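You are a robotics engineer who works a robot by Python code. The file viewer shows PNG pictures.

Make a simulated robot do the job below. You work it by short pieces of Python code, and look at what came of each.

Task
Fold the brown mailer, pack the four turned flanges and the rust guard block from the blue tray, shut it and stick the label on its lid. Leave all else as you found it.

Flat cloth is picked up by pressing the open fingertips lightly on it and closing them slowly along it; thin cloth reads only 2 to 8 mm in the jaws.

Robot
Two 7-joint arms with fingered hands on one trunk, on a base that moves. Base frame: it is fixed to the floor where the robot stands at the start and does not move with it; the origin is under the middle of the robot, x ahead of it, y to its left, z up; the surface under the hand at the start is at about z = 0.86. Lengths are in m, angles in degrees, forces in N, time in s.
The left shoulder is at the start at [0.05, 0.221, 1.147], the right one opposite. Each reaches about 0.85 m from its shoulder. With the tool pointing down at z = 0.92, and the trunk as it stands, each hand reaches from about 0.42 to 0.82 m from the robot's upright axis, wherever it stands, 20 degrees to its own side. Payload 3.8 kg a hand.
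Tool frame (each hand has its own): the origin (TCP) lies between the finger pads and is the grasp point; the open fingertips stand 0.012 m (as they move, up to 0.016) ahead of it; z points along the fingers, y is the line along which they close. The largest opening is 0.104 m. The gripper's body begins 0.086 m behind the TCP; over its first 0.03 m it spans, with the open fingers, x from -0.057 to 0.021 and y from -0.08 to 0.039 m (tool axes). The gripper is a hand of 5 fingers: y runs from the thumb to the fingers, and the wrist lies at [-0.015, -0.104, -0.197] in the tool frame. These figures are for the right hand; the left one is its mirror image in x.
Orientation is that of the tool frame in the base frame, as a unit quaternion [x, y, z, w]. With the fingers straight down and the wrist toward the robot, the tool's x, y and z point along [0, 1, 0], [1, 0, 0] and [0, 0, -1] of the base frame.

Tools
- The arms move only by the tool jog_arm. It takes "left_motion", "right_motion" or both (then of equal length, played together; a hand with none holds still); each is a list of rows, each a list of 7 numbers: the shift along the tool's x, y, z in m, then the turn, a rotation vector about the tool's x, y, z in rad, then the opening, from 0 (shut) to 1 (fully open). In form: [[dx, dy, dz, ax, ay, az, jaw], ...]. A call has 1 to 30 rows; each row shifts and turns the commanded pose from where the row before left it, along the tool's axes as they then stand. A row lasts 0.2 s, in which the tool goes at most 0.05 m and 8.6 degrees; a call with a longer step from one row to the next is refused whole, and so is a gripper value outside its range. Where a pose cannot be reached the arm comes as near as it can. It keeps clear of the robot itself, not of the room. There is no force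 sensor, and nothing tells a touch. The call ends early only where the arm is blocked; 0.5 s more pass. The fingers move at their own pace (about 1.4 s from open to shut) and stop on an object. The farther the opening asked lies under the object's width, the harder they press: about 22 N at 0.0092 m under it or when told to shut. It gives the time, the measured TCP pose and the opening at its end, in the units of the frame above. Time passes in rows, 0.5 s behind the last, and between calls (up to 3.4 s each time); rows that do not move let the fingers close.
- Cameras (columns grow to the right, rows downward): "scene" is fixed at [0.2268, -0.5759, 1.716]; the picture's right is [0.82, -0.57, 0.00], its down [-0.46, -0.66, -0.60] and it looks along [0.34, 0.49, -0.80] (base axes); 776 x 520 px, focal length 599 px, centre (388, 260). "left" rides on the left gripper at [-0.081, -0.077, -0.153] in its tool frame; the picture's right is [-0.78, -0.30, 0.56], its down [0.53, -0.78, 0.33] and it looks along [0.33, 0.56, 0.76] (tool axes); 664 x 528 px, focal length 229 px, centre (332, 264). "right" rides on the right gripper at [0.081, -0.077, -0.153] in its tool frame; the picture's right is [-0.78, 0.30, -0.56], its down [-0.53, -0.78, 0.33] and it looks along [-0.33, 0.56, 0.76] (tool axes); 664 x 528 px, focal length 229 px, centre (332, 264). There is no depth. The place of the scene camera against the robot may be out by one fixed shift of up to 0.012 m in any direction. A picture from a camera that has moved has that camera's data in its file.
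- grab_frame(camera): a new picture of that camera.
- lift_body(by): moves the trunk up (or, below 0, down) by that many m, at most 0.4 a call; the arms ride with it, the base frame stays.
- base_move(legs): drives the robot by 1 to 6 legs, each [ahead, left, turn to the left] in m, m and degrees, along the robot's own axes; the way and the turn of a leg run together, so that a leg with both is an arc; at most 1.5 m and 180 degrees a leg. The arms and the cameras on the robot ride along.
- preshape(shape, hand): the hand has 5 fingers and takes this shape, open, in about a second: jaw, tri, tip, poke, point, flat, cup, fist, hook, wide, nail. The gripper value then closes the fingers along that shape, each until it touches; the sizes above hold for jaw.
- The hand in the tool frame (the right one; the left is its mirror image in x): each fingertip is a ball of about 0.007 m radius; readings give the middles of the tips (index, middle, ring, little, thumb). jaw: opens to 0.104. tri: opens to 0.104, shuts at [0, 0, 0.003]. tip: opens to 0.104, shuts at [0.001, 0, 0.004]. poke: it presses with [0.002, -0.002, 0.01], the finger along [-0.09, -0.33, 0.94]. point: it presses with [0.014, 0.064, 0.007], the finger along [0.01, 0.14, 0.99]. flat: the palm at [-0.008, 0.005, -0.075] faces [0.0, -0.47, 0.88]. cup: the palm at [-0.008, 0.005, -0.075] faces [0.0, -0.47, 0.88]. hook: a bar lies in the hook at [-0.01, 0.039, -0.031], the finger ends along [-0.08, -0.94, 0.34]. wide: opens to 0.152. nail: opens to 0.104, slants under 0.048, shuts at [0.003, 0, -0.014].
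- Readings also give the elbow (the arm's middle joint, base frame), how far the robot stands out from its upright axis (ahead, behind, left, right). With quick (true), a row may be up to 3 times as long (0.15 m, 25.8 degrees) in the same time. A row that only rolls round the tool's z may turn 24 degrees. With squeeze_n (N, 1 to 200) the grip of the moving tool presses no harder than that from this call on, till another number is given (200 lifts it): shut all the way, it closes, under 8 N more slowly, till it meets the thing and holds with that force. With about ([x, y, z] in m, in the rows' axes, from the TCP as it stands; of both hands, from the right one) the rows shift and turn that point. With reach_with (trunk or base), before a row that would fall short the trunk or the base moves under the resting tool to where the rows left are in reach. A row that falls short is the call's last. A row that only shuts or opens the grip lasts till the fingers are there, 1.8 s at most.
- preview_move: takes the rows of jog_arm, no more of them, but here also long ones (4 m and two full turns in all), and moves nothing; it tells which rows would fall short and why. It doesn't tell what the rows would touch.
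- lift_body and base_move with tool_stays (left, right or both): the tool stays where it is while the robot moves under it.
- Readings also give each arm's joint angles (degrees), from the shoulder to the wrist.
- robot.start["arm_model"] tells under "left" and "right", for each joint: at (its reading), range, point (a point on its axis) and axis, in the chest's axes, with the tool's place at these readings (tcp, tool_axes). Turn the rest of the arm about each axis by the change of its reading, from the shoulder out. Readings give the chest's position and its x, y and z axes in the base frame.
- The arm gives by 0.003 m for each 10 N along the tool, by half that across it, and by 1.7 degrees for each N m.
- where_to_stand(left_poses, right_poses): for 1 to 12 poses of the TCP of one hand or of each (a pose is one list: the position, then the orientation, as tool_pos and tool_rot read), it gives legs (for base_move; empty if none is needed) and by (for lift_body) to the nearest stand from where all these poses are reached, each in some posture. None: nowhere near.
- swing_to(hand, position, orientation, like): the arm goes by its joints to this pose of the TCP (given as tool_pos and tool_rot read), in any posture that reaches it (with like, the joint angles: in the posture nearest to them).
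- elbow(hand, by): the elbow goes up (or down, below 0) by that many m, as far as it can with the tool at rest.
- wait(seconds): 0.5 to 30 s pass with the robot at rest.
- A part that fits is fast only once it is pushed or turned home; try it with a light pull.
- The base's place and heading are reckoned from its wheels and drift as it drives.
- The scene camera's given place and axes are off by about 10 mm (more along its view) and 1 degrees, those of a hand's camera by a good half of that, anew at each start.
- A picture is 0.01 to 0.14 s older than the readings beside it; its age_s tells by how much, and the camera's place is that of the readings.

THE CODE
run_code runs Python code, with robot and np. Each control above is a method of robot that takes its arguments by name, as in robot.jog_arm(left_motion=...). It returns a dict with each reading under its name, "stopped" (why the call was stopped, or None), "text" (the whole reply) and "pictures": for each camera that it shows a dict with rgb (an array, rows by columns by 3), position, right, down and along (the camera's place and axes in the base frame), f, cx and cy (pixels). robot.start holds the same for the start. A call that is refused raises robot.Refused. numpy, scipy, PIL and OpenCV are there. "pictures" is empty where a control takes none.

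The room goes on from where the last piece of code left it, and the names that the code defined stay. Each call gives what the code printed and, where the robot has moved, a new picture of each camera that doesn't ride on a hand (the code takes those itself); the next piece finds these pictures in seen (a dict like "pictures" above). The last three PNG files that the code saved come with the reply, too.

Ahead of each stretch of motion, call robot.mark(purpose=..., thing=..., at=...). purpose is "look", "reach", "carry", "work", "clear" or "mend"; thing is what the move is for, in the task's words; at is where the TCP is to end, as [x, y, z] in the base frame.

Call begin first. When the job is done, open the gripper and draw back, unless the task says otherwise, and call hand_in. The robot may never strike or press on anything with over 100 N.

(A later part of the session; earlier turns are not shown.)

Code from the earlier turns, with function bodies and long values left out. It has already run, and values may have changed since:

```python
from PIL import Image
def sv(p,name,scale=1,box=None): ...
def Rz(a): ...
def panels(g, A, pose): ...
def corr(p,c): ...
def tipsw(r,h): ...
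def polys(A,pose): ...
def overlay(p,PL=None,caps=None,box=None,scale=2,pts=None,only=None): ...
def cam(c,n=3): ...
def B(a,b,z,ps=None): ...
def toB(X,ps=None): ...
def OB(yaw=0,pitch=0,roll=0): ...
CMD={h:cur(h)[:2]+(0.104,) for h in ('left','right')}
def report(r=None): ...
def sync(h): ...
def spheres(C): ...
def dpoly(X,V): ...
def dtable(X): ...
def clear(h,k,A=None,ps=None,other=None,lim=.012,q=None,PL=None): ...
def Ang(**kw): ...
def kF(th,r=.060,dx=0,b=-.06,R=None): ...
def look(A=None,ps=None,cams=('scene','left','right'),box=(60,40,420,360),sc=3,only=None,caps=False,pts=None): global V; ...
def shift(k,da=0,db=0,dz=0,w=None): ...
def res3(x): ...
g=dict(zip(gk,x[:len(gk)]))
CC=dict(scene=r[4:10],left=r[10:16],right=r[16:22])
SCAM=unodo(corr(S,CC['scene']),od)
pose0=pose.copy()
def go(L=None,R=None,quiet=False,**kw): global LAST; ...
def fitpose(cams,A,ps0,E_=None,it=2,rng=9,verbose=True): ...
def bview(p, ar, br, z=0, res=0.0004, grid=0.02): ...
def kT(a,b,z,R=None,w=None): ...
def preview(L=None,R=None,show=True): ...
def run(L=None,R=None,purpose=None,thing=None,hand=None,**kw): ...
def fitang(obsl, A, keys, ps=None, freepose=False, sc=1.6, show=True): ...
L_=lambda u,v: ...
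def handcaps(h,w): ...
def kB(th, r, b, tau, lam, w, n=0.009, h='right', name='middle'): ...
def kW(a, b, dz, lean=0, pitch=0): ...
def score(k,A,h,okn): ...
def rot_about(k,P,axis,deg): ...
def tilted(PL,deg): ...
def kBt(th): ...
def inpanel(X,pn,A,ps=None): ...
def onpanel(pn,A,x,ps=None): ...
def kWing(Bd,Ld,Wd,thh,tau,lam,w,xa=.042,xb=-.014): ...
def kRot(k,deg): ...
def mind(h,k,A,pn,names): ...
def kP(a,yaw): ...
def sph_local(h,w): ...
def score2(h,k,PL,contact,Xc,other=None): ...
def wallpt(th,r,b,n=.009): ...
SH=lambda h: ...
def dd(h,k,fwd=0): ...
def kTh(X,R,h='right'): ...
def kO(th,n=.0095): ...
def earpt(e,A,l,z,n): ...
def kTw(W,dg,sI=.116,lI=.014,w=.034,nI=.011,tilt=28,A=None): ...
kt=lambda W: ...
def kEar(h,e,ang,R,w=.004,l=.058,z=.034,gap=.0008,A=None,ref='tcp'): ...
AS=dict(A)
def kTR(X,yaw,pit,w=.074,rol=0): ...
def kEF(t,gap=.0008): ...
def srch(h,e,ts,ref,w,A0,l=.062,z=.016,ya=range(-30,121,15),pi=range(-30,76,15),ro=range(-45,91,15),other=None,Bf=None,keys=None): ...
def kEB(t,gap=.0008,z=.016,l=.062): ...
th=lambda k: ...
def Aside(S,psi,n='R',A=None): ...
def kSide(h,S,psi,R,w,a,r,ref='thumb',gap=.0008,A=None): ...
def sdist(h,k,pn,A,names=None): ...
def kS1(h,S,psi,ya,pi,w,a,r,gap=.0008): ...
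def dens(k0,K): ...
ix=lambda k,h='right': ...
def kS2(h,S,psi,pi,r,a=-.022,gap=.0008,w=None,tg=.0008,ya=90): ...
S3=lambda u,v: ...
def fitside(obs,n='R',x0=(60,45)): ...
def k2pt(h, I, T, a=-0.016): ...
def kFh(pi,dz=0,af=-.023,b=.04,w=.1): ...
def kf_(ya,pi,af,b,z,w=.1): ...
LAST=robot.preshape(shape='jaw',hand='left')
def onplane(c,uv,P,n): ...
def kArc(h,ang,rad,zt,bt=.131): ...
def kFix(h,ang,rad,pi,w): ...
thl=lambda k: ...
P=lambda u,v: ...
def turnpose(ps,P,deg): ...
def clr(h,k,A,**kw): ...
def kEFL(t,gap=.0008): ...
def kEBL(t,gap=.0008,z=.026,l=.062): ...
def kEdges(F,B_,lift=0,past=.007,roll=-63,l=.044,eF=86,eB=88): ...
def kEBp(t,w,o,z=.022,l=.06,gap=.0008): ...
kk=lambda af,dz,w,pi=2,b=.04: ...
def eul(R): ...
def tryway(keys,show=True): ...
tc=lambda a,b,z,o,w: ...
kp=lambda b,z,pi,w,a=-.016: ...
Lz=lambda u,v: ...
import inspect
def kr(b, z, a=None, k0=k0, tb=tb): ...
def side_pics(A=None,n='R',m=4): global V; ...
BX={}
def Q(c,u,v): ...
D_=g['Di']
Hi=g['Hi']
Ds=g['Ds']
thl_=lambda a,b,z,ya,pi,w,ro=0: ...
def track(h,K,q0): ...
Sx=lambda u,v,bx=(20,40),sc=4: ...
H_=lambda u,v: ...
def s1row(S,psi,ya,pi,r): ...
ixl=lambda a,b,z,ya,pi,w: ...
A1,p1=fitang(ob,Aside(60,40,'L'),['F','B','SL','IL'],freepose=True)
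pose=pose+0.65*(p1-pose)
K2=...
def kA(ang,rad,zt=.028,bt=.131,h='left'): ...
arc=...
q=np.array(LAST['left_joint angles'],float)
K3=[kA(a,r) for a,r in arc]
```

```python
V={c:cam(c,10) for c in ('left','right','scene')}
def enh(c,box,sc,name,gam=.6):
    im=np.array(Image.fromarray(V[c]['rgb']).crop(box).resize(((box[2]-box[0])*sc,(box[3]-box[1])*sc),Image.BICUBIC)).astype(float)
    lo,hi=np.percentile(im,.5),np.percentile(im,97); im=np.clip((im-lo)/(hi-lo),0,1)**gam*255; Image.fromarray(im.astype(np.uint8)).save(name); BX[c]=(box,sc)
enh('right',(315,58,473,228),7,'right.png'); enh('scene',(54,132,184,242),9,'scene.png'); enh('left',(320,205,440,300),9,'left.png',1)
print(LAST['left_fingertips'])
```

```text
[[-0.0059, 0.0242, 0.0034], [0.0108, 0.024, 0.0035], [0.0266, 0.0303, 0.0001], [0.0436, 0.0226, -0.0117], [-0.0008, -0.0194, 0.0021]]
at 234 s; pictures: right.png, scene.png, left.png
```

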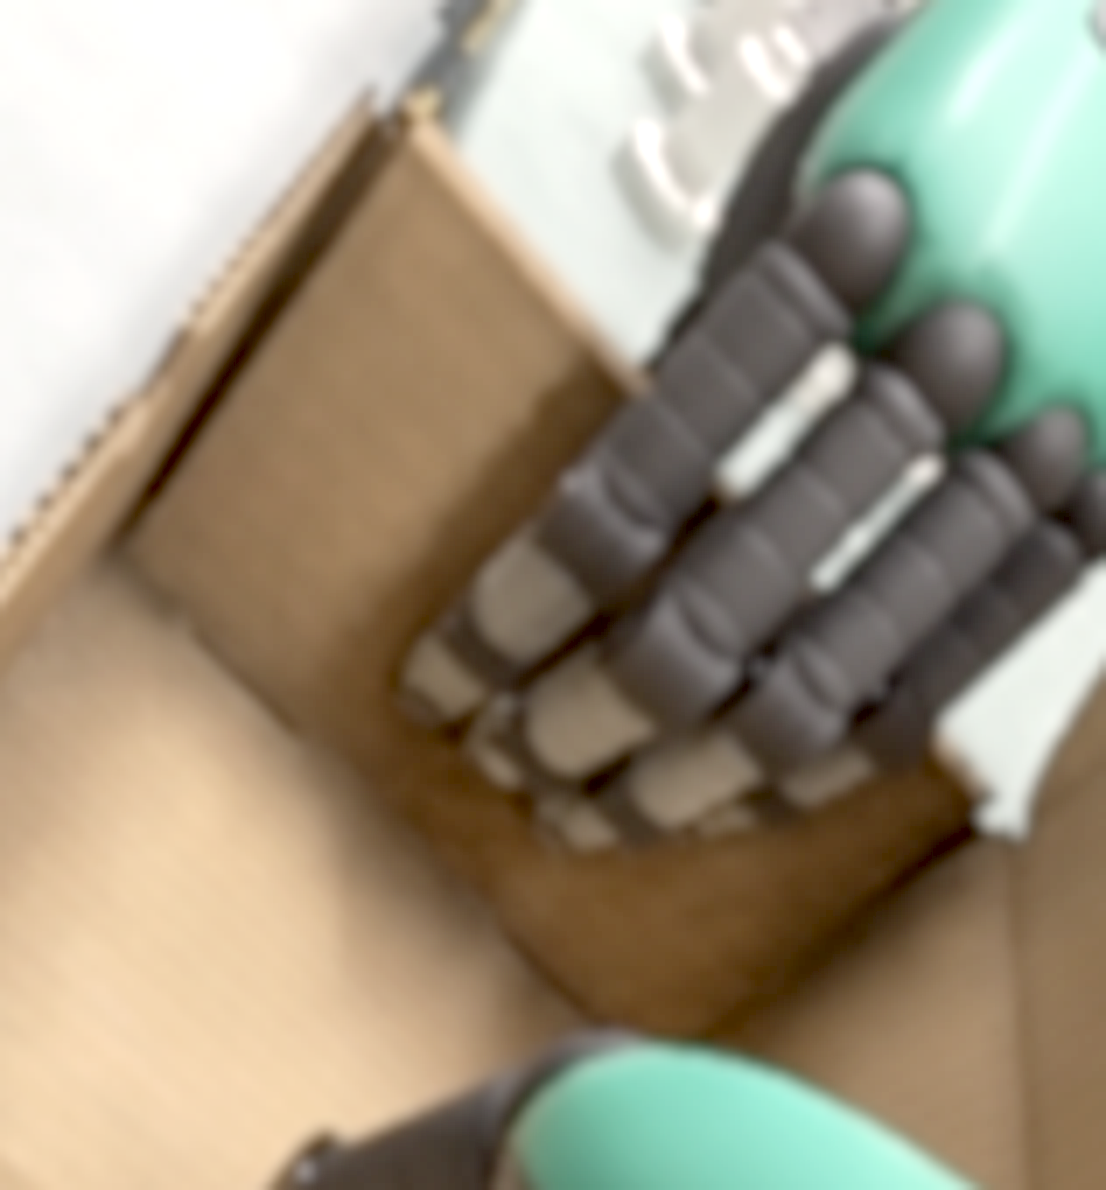

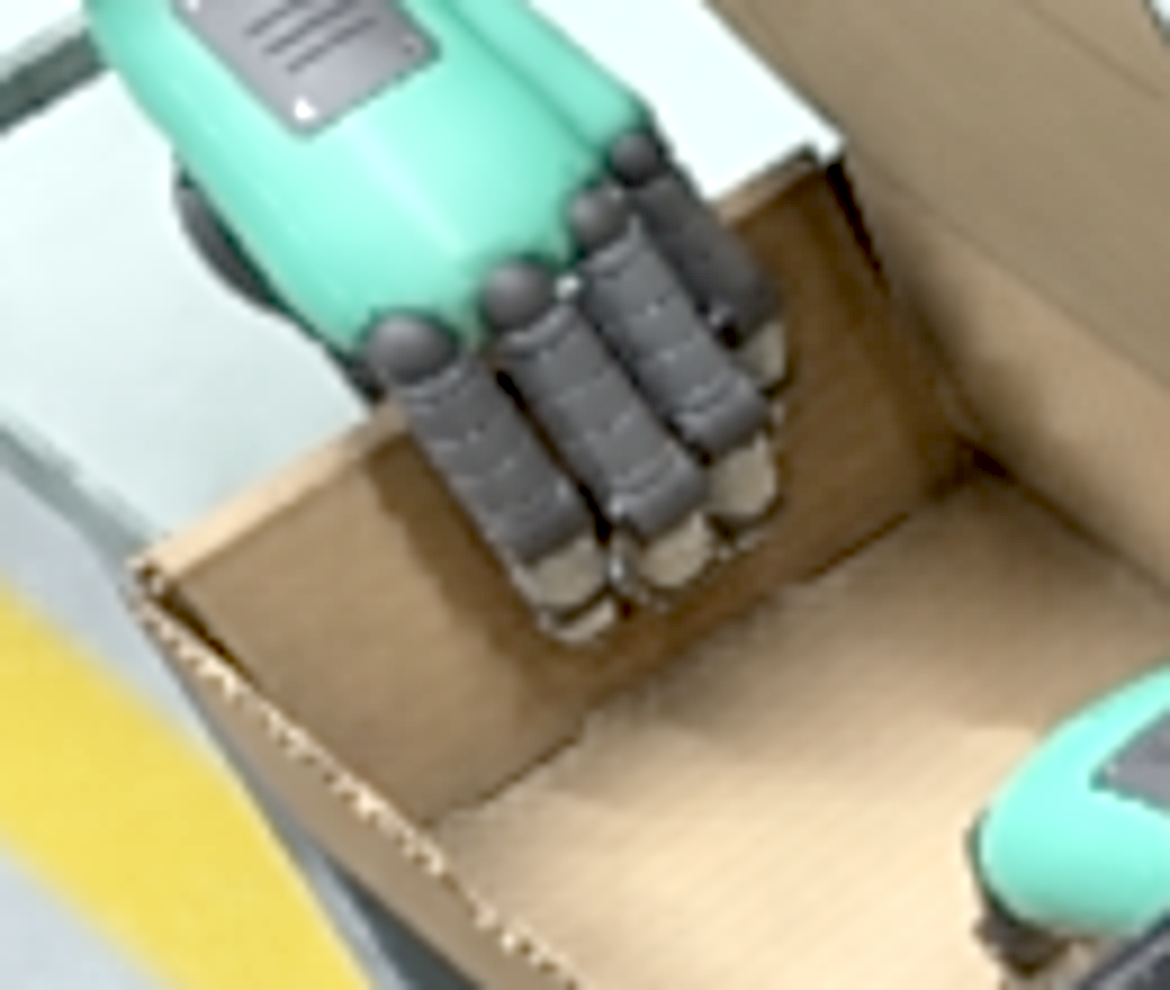

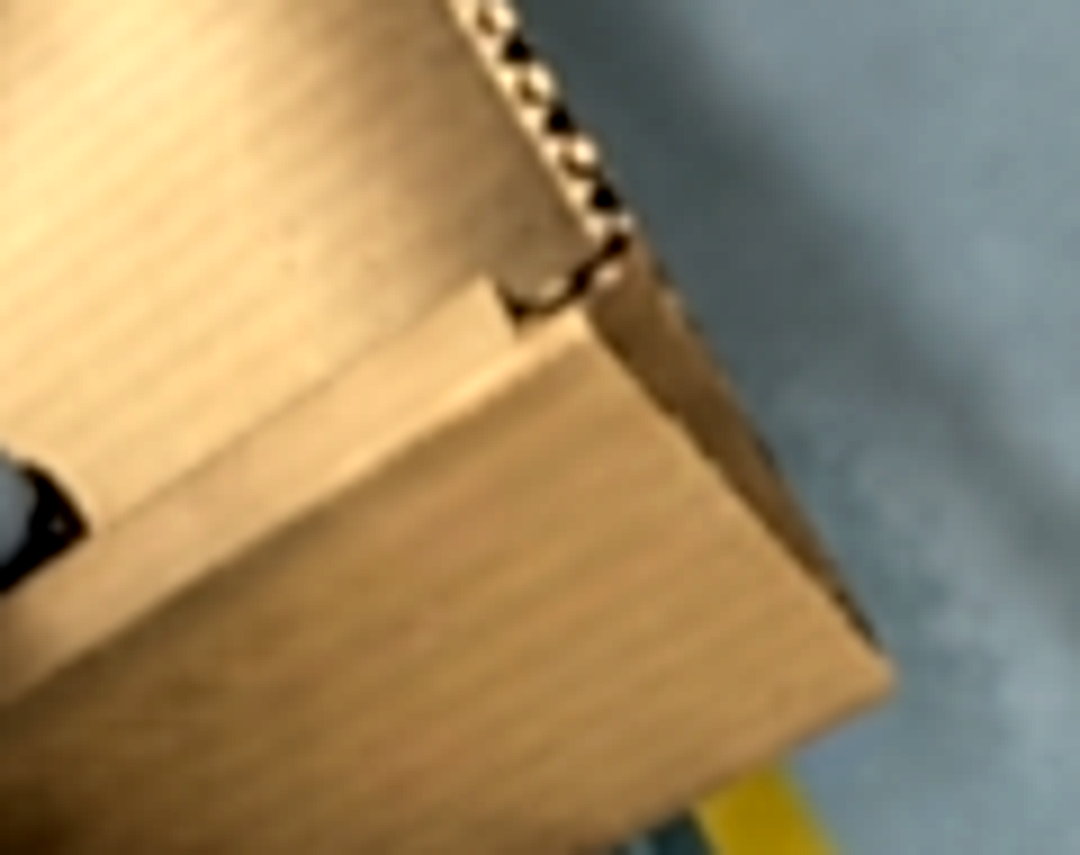

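```python
s_,l_,r_=V['scene'],V['left'],V['right']
ob=[(r_,('IL',-D_,0),Q('right',407,143)),(r_,'iFL',Q('right',112,548)),(r_,('IL',D_,0),Q('right',975,815)),(r_,('IL',-g['s1'],Hi),Q('right',185,625)),(r_,'sFL',Q('right',415,100)),(r_,'bTopL',Q('right',1015,838)),(r_,'fTopL',Q('right',372,95)),
(s_,('IL',-D_,0),Q('scene',178,575)),(s_,('IL',-g['s0'],Hi+.003),Q('scene',580,742)),(s_,('IL',g['s0'],Hi+.003),Q('scene',795,585)),(s_,('IL',g['s1'],Hi+.003),Q('scene',910,515)),(s_,'sFL',Q('scene',130,562)),(s_,'sBL',Q('scene',805,145)),(s_,'bTopL',Q('scene',838,158)),
(l_,('IL',-D_,0),Q('left',485,278)),(l_,('RL',-D_,0),Q('left',520,335)),(l_,'sFL',Q('left',582,318)),(l_,('SL',-Ds,0),Q('left',892,680))]
A1,p1=fitang(ob,dict(Aside(90,156,'L'),RL=90,IL=66),['F','B','SL','RL','IL'],freepose=True); print(p1-pose,(p1[:3]-pose[:3])@Rz(pose[3]))
for nm_,x in (('Ih',(0,0,0)),('edge',(0,Hi,0)),('tab',(0,Hi+.003,0))): print(nm_,(toB(onpanel('IL',A1,x,p1),p1)*1000).round(1))
T=panels(g,A1,p1)['IL']; print([round(float(-(x-T[:3,3])@T[:3,2])*1000,1) for x in tipsw(LAST,'left')])
PL=polys(A1,p1)
for c in V: sv(overlay(V[c],PL,None,BX[c][0],BX[c][1],only=('SL','RL','IL','EFL','EBL')),c+'.png')
```

```text
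{'F': 87.2, 'B': 87.5, 'SL': 90.3, 'RL': 109.1, 'IL': 53.9} [-2.8 -4.2 -1.2] res [ 1.9  1.6  1.7  0.1 -0.1 -1.2  0.5 -1.8 -1.  -0.6 -0.9 -0.2  0.  -0.   0.4 -0.1  0.4 -0.8 -0.1  1.3  0.8  0.1  0.   0.9  1.2  0.4  0.6 -0.6 -0.1  1.2 -2.
  0.5  1.  -3.9  3.5 -0.8]
[-0.0028 -0.0042  0.     -1.153 ] [-0.0038 -0.0033  0.    ]
Ih [  0.  116.7  73.8]
edge [ 0.  96.   4.7]
tab [-0.  95.2  1.8]
[14.1, 13.6, 20.2, 15.2, -28.1]
at 234 s; pictures: left.png, right.png, scene.png
```

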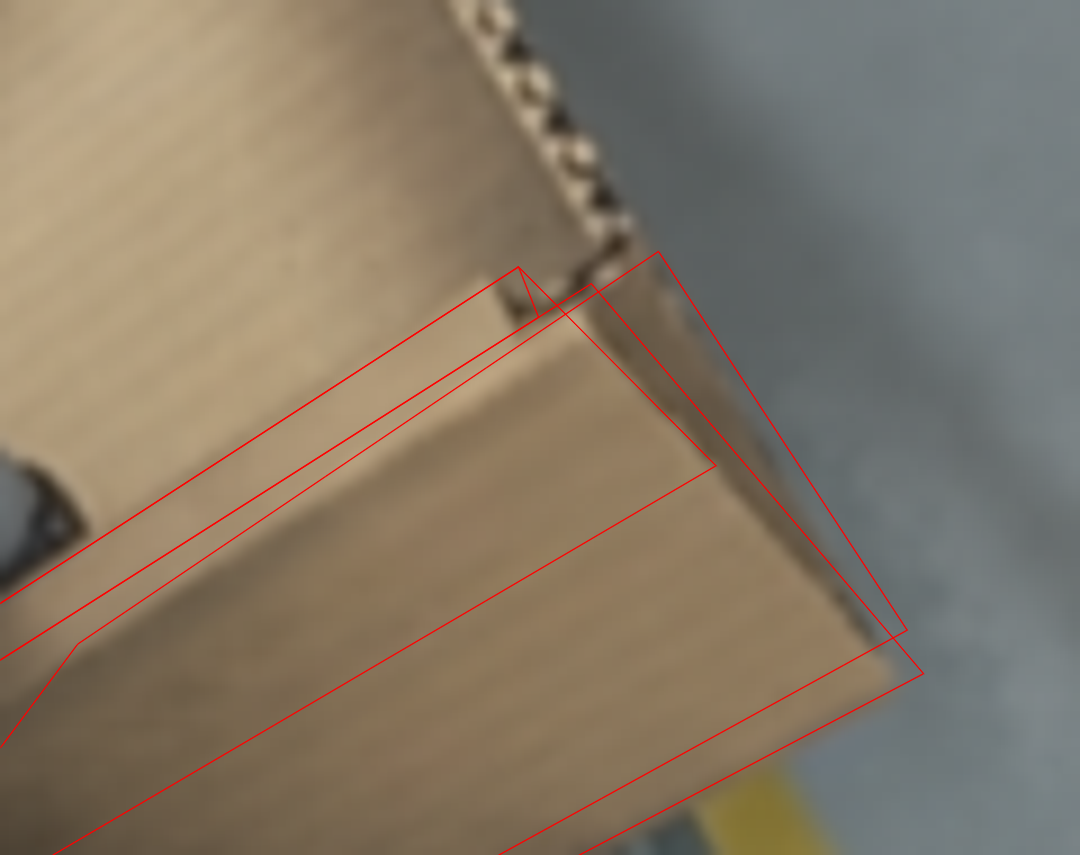

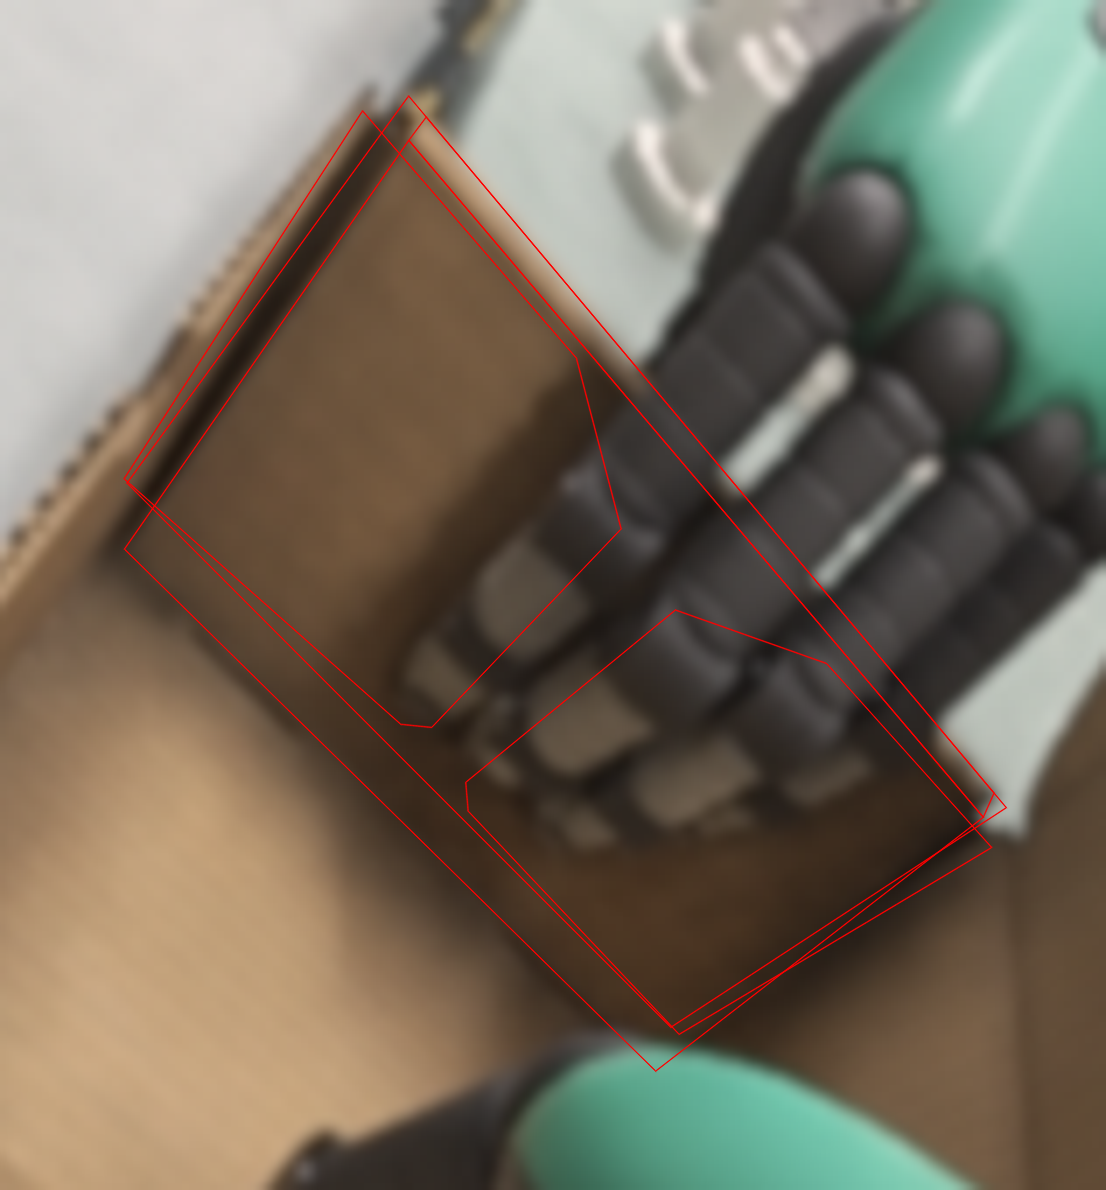

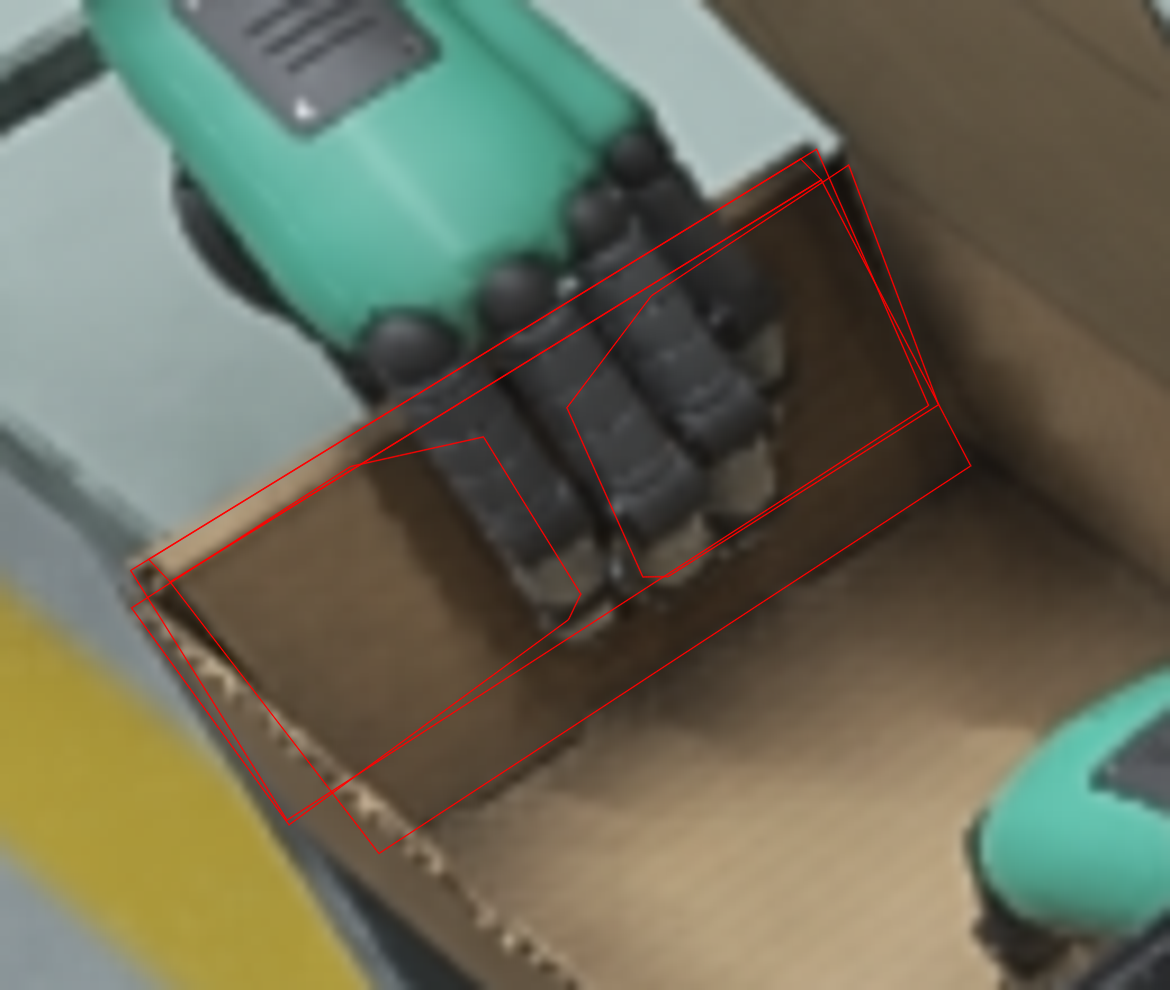

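```python
kpl=lambda b,z,pi,w,a=-.012:(B(a,b,z,pose),OB(-90,pi),w)
K=[kpl(.117,.030,3,.012),kpl(.119,.029,2,.005),kpl(.120,.0285,2,.002),kpl(.120,.0285,2,.002),kpl(.120,.0285,2,.002)]
run(L=K,purpose='work',thing='left inner wall of the brown mailer',hand='left',squeeze_n=200)
side_pics(Aside(90,180,'L'),'L'); print(LAST['left_fingertips'])
```

```text
left tcp [-11.  115.5  32. ] err [ 1.  -4.5  3.5] rot [-0.4 -0.4 -0.1] w 0.0216 q [ 66  66 -86 105 -68  52 111]
right tcp [  -6.8 -110.1   10.4] err [ 0.5 -0.2  8.4] rot [ 2.  -0.4  0.1] w 0.0952 q [ 25  31 -37 105  67 -76 -50]
t 235.3 stopped None chest z 1.2514
tips [[-16.0, 96.1, 28.6], [0.1, 95.6, 29.1], [16.1, 96.4, 34.2], [32.3, 100.7, 44.9], [-11.1, 128.5, 29.6]]
left (202, 218, 433, 368) 5
right (319, 58, 472, 217) 7
scene (54, 132, 170, 236) 8
[[-0.005, 0.0193, 0.0042], [0.0111, 0.0197, 0.0038], [0.0271, 0.0191, -0.0012], [0.0434, 0.0152, -0.012], [-0.0002, -0.0131, 0.0019]]
at 235 s; pictures: scene, left.png, right.png, scene.png
```

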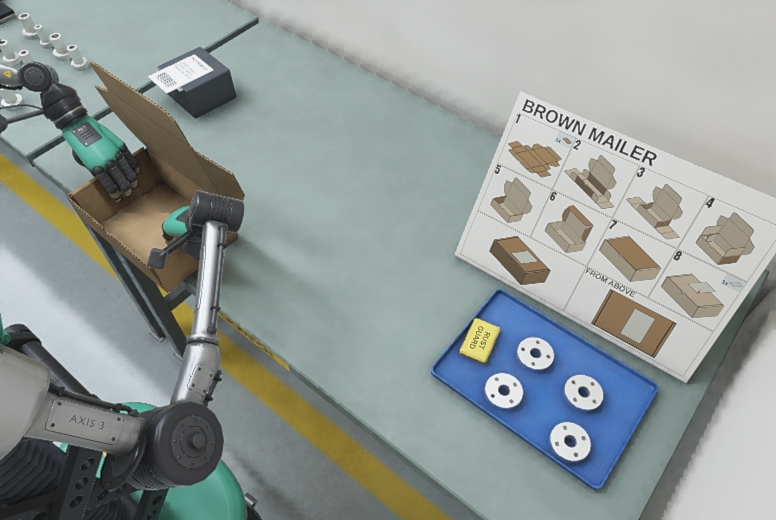

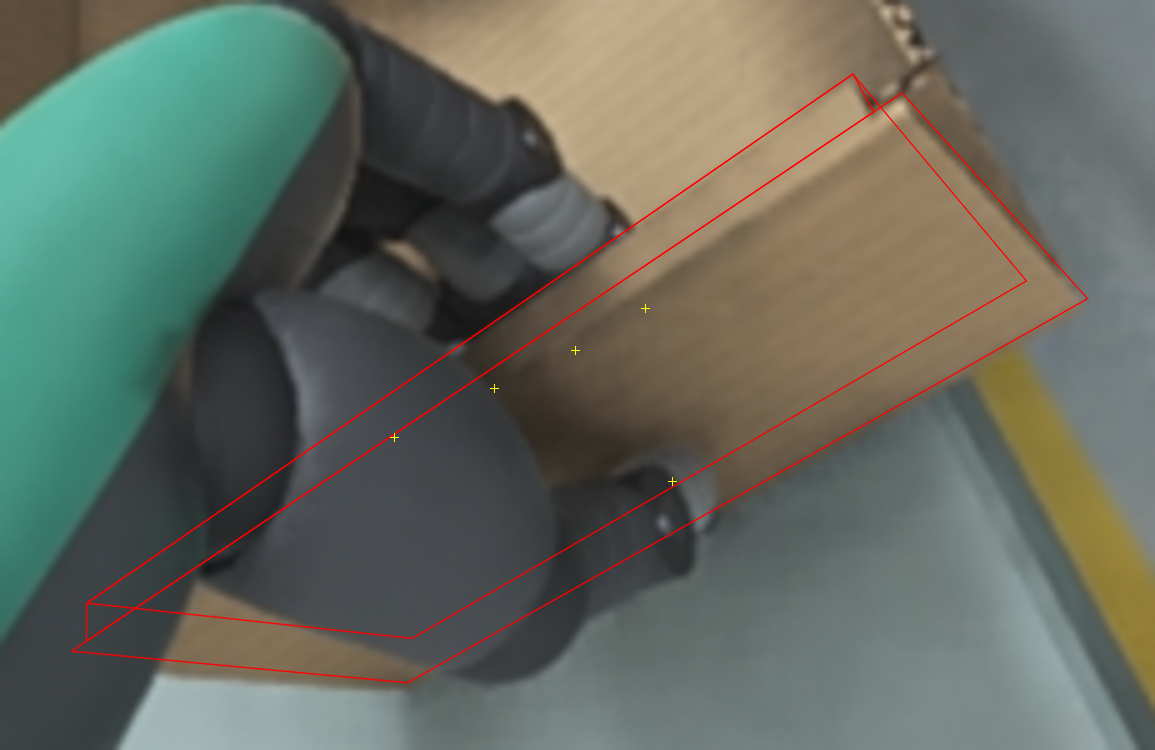

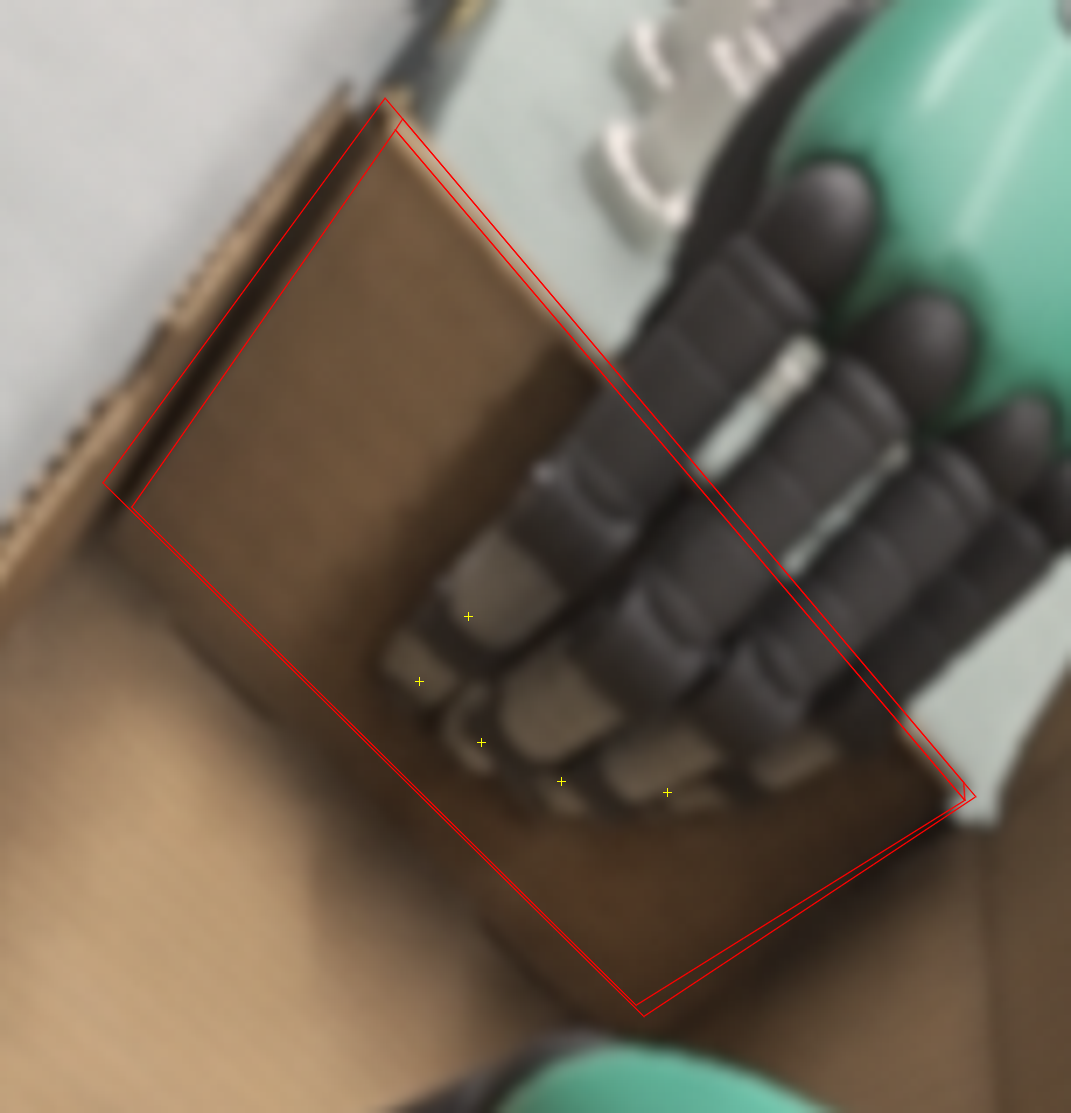

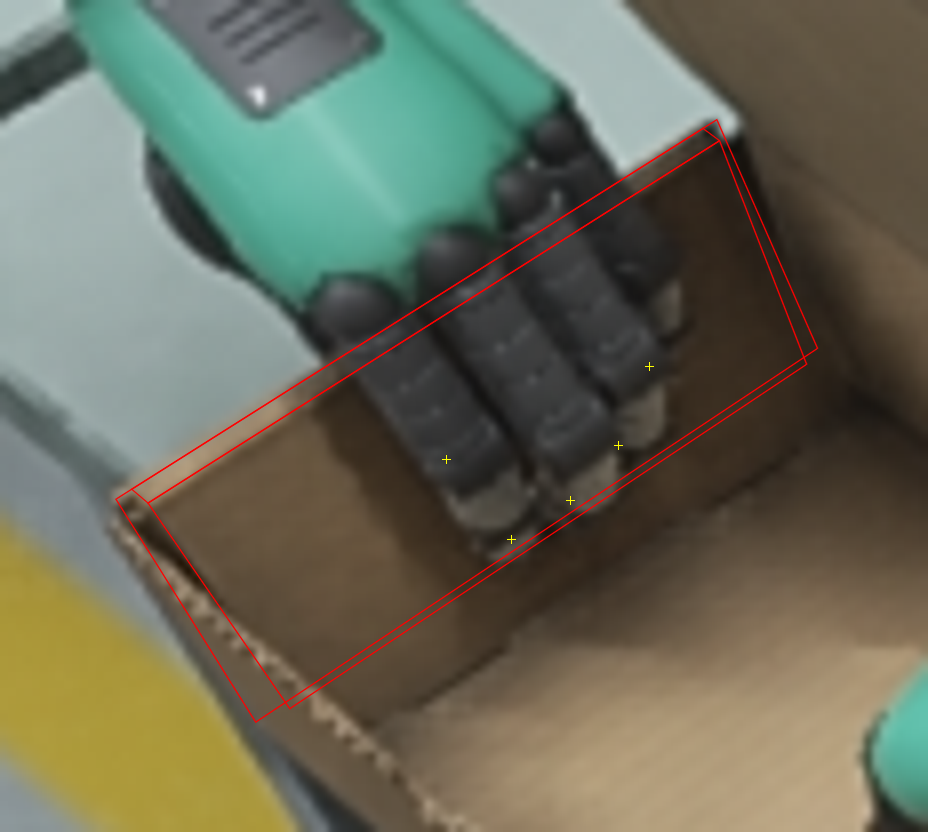

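```python
K=[kpl(.120,.031,4.5,.002),kpl(.120,.033,7,.002),kpl(.120,.0345,9,.002),kpl(.120,.0345,9,.002),kpl(.120,.0345,9,.002)]
run(L=K,purpose='work',thing='left inner wall of the brown mailer',hand='left')
side_pics(Aside(90,180,'L'),'L'); print(LAST['left_fingertips'])
```

```text
left tcp [-10.6 119.4  33.4] err [ 1.4 -0.6 -1.1] rot [ 0.5 -0.3 -0.3] w 0.0166 q [ 63  67 -84 103 -59  52 102]
right tcp [  -6.4 -110.     9.4] err [ 0.8 -0.1  7.4] rot [ 2.1 -0.5  0.1] w 0.0933 q [ 24  31 -37 105  67 -76 -50]
t 236.5 stopped None chest z 1.2522
tips [[-16.2, 105.5, 33.0], [0.2, 103.6, 33.0], [16.7, 103.5, 35.9], [31.5, 106.4, 48.8], [-11.6, 128.2, 31.6]]
left (203, 210, 434, 368) 5
right (319, 57, 472, 217) 7
scene (54, 132, 170, 236) 8
[[-0.0055, 0.0138, 0.0024], [0.0109, 0.0155, 0.0028], [0.0274, 0.016, 0.0], [0.0423, 0.0149, -0.0131], [-0.001, -0.0089, 0.0005]]
at 237 s; pictures: scene, left.png, right.png, scene.png
```

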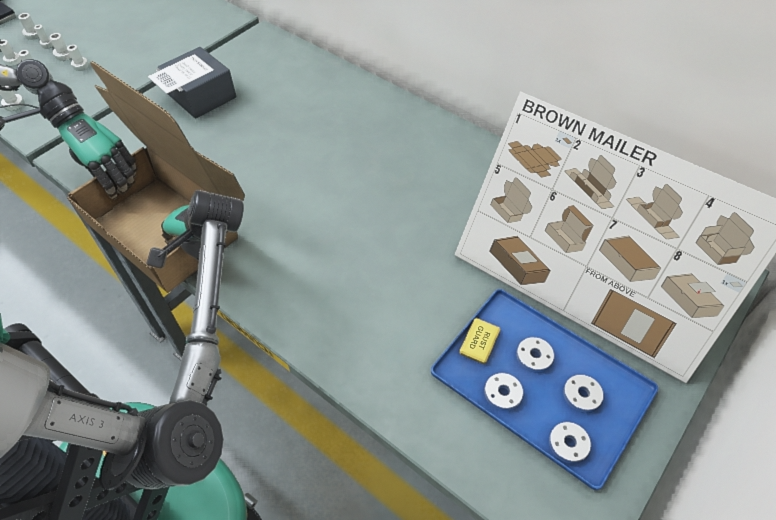

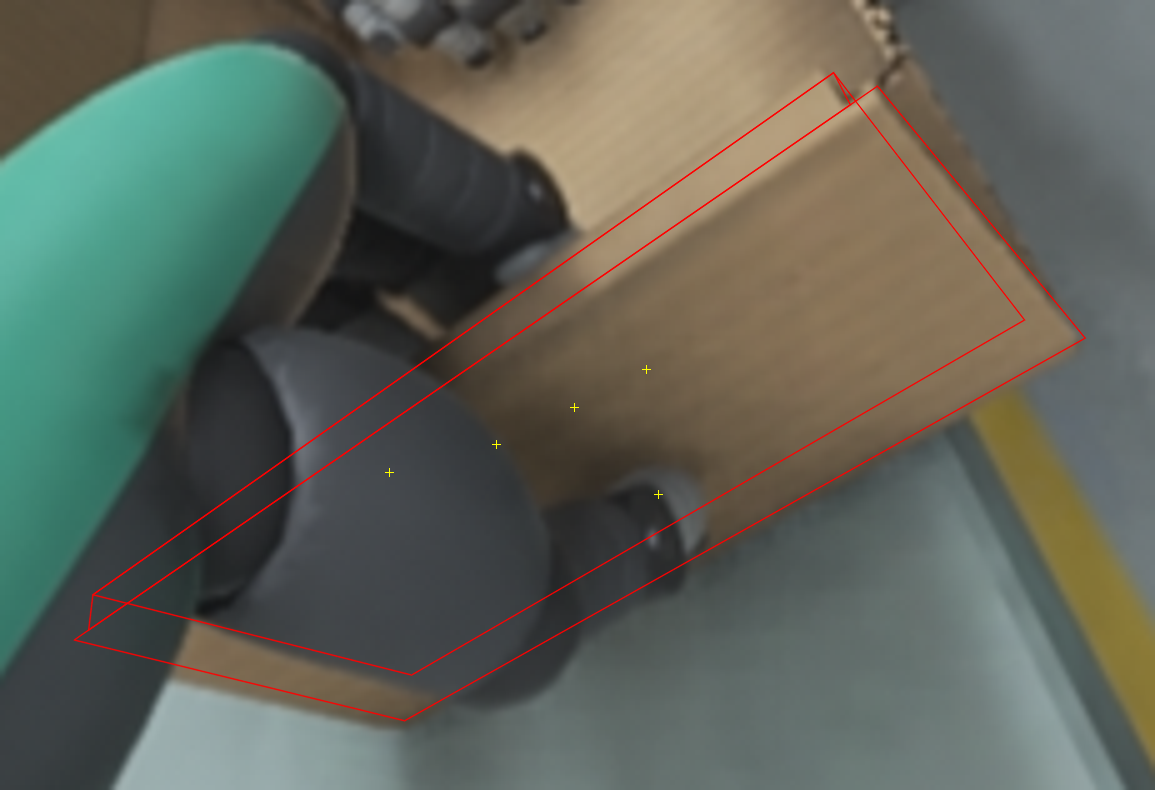

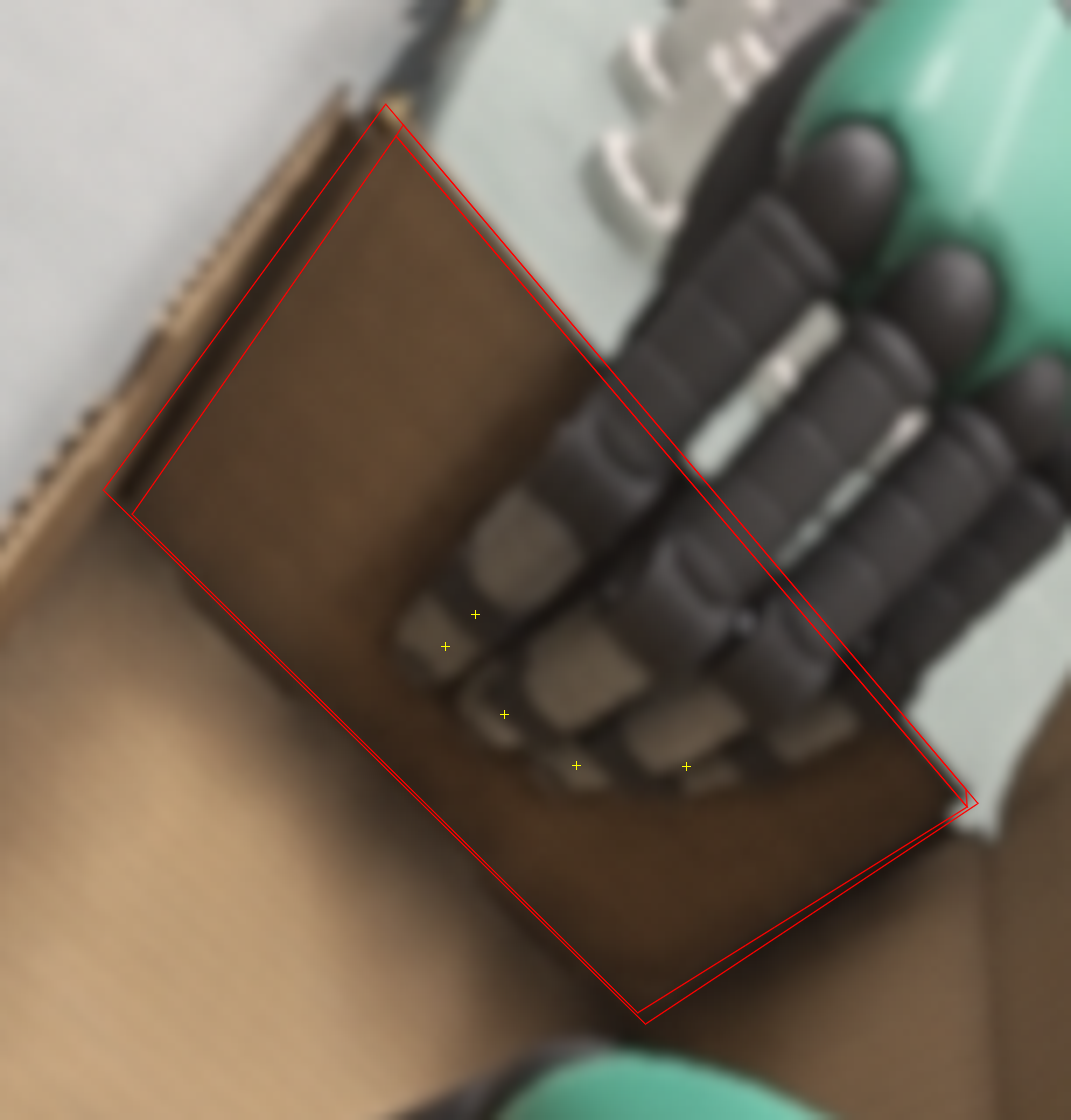

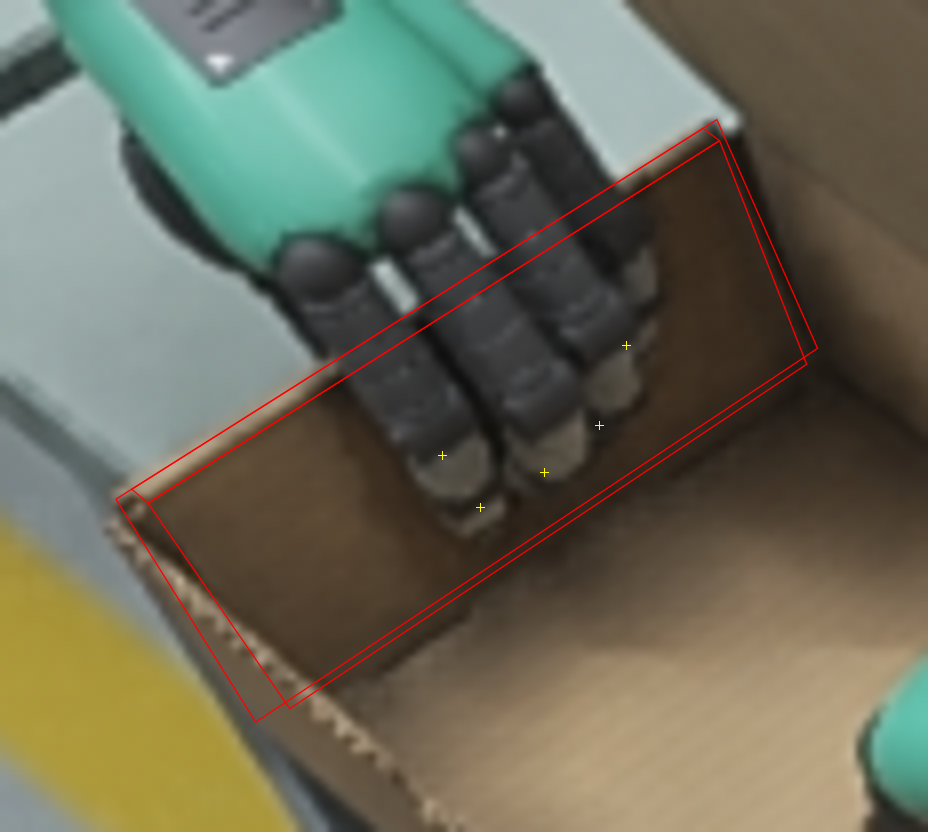

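```python
K=[kpl(.1205,.0352,10,0),kpl(.121,.036,11,0),kpl(.121,.036,11,0),kpl(.121,.036,11,0)]
run(L=K,purpose='work',thing='left inner wall of the brown mailer',hand='left')
side_pics(Aside(90,180,'L'),'L'); print(LAST['left_fingertips'])
```

```text
left tcp [-11.6 120.9  34.9] err [ 0.4 -0.1 -1.1] rot [ 0.5 -0.  -0.1] w 0.0075 q [ 62  68 -83 102 -56  52 100]
right tcp [  -6.5 -109.7    9.7] err [0.7 0.3 7.7] rot [ 2.2 -0.5  0.1] w 0.0929 q [ 24  31 -37 105  67 -76 -50]
t 238.3 stopped None chest z 1.2522
tips [[-17.4, 111.3, 33.4], [-2.1, 110.1, 33.5], [15.7, 108.4, 38.4], [31.2, 110.0, 48.6], [-12.3, 129.4, 31.4]]
left (205, 213, 435, 370) 5
right (319, 58, 472, 217) 7
scene (54, 132, 170, 236) 8
[[-0.0058, 0.0092, 0.0032], [0.0095, 0.0104, 0.0034], [0.0273, 0.0129, -0.0012], [0.0428, 0.0132, -0.0115], [-0.0007, -0.009, 0.0019]]
at 238 s; pictures: scene, left.png, right.png, scene.png
```

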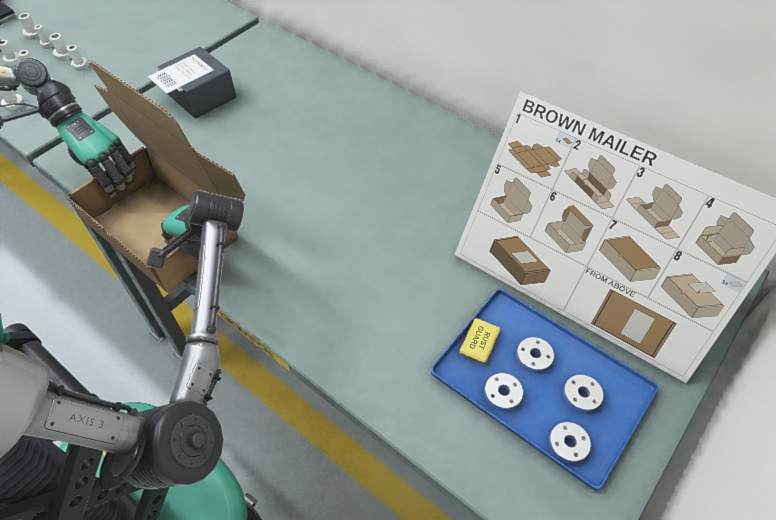

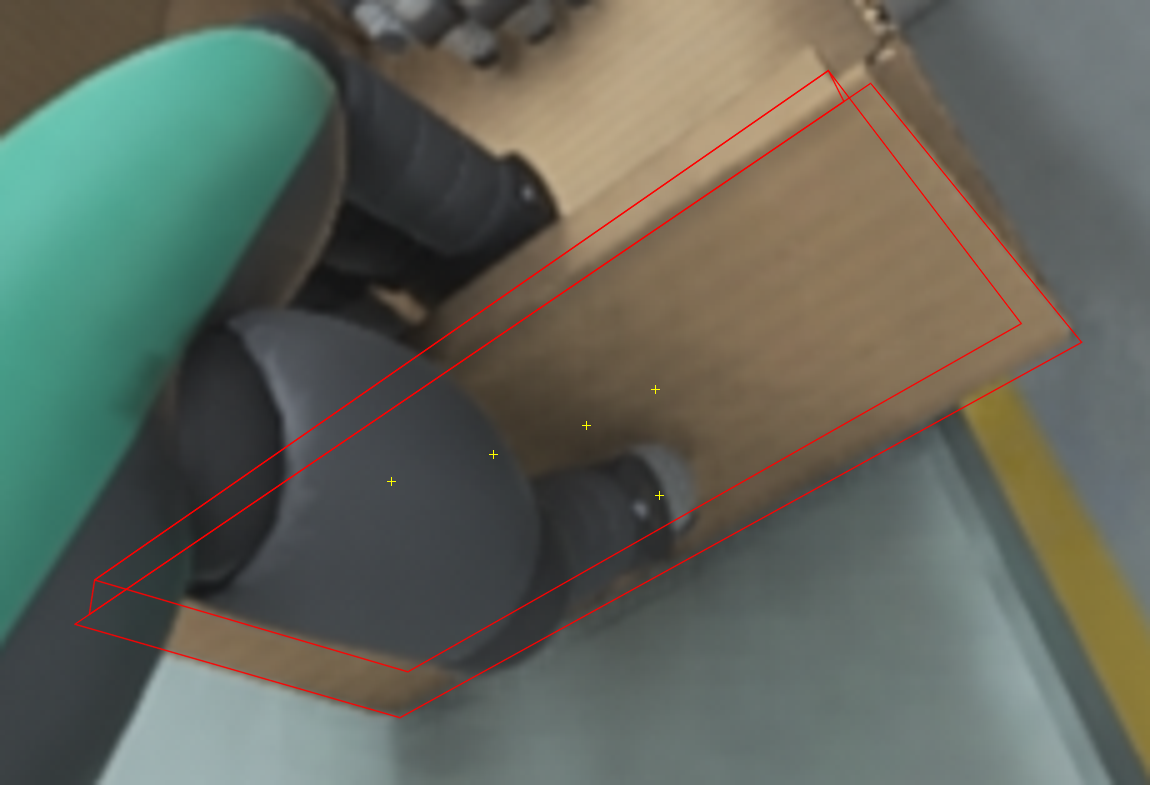

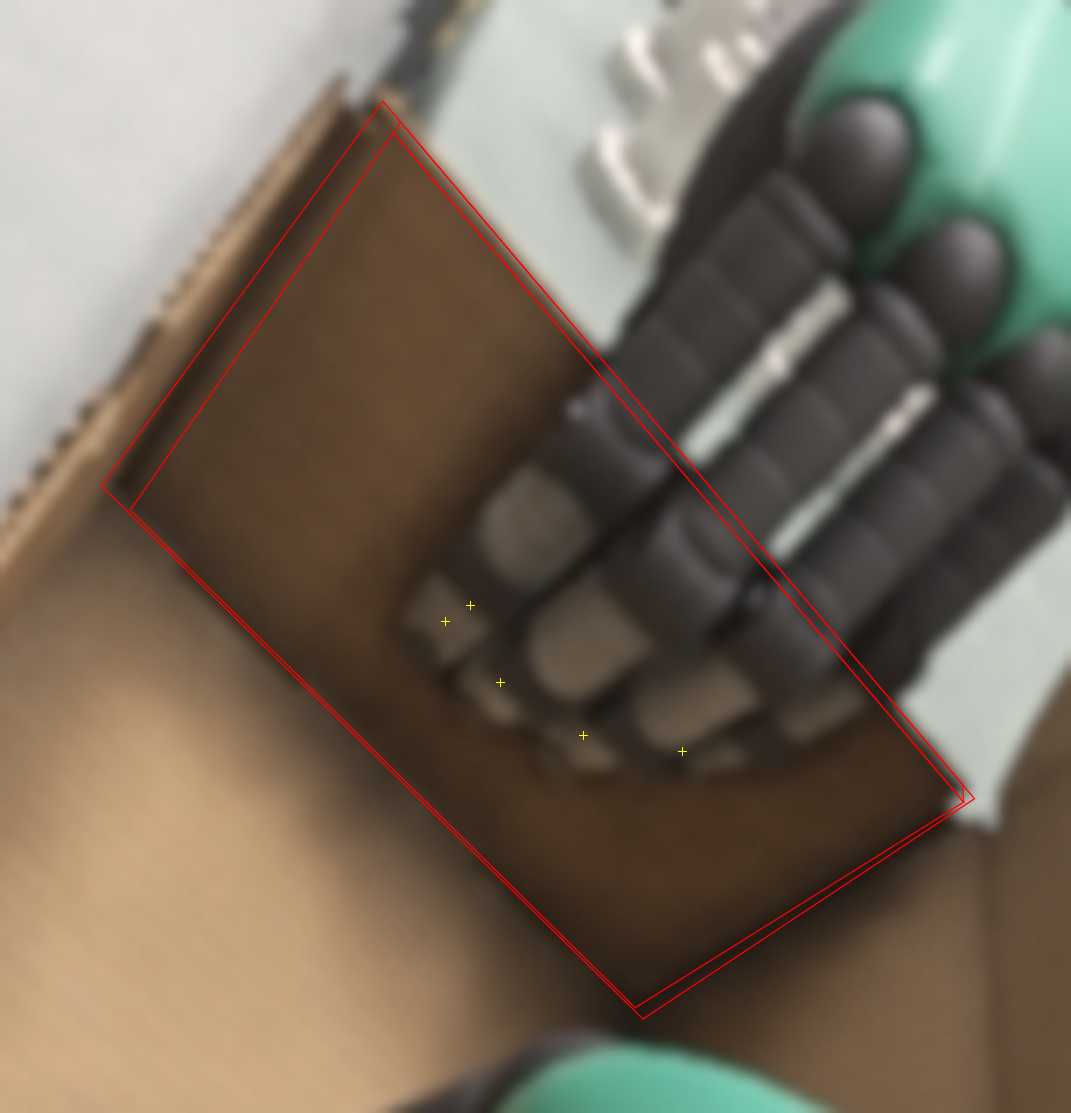

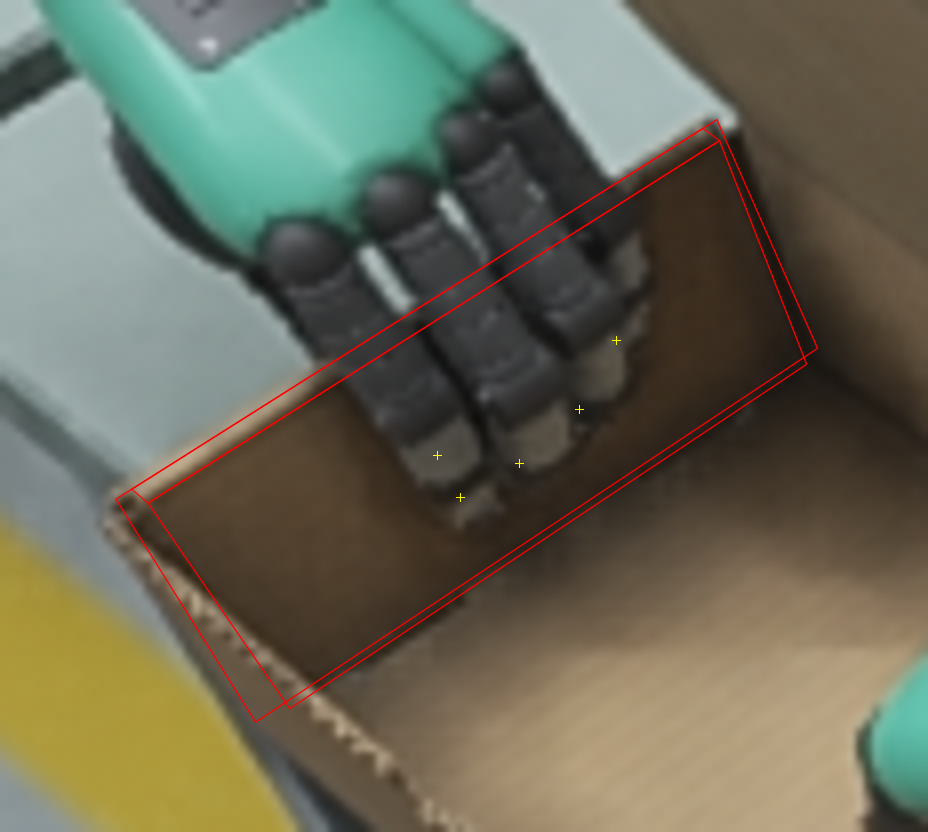

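```python
S_=cam('scene',12)
Image.fromarray(S_['rgb']).crop((420,280,680,500)).resize((1300,1100),Image.BICUBIC).save('tray.png')
Image.fromarray(S_['rgb']).crop((445,85,776,390)).resize((1324,1220),Image.BICUBIC).save('card.png')
print(pose,(toB(pose[:3],pose0)*1000).round(), (toB(np.r_[LAST['robot x, y, heading'][:2],0],pose0)*1000).round())
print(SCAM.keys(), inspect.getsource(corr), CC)
```

```text
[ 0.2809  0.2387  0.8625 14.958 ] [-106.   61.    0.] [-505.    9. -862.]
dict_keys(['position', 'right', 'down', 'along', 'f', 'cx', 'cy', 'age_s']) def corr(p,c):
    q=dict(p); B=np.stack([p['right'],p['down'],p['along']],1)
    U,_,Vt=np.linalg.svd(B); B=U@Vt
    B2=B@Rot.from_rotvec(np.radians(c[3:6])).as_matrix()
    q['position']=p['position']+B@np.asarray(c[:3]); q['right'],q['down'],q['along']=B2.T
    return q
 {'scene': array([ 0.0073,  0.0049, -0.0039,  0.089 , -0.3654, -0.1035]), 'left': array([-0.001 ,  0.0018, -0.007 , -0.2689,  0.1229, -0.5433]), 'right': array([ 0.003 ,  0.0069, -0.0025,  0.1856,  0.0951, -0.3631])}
at 238 s; pictures: tray.png, card.png
```

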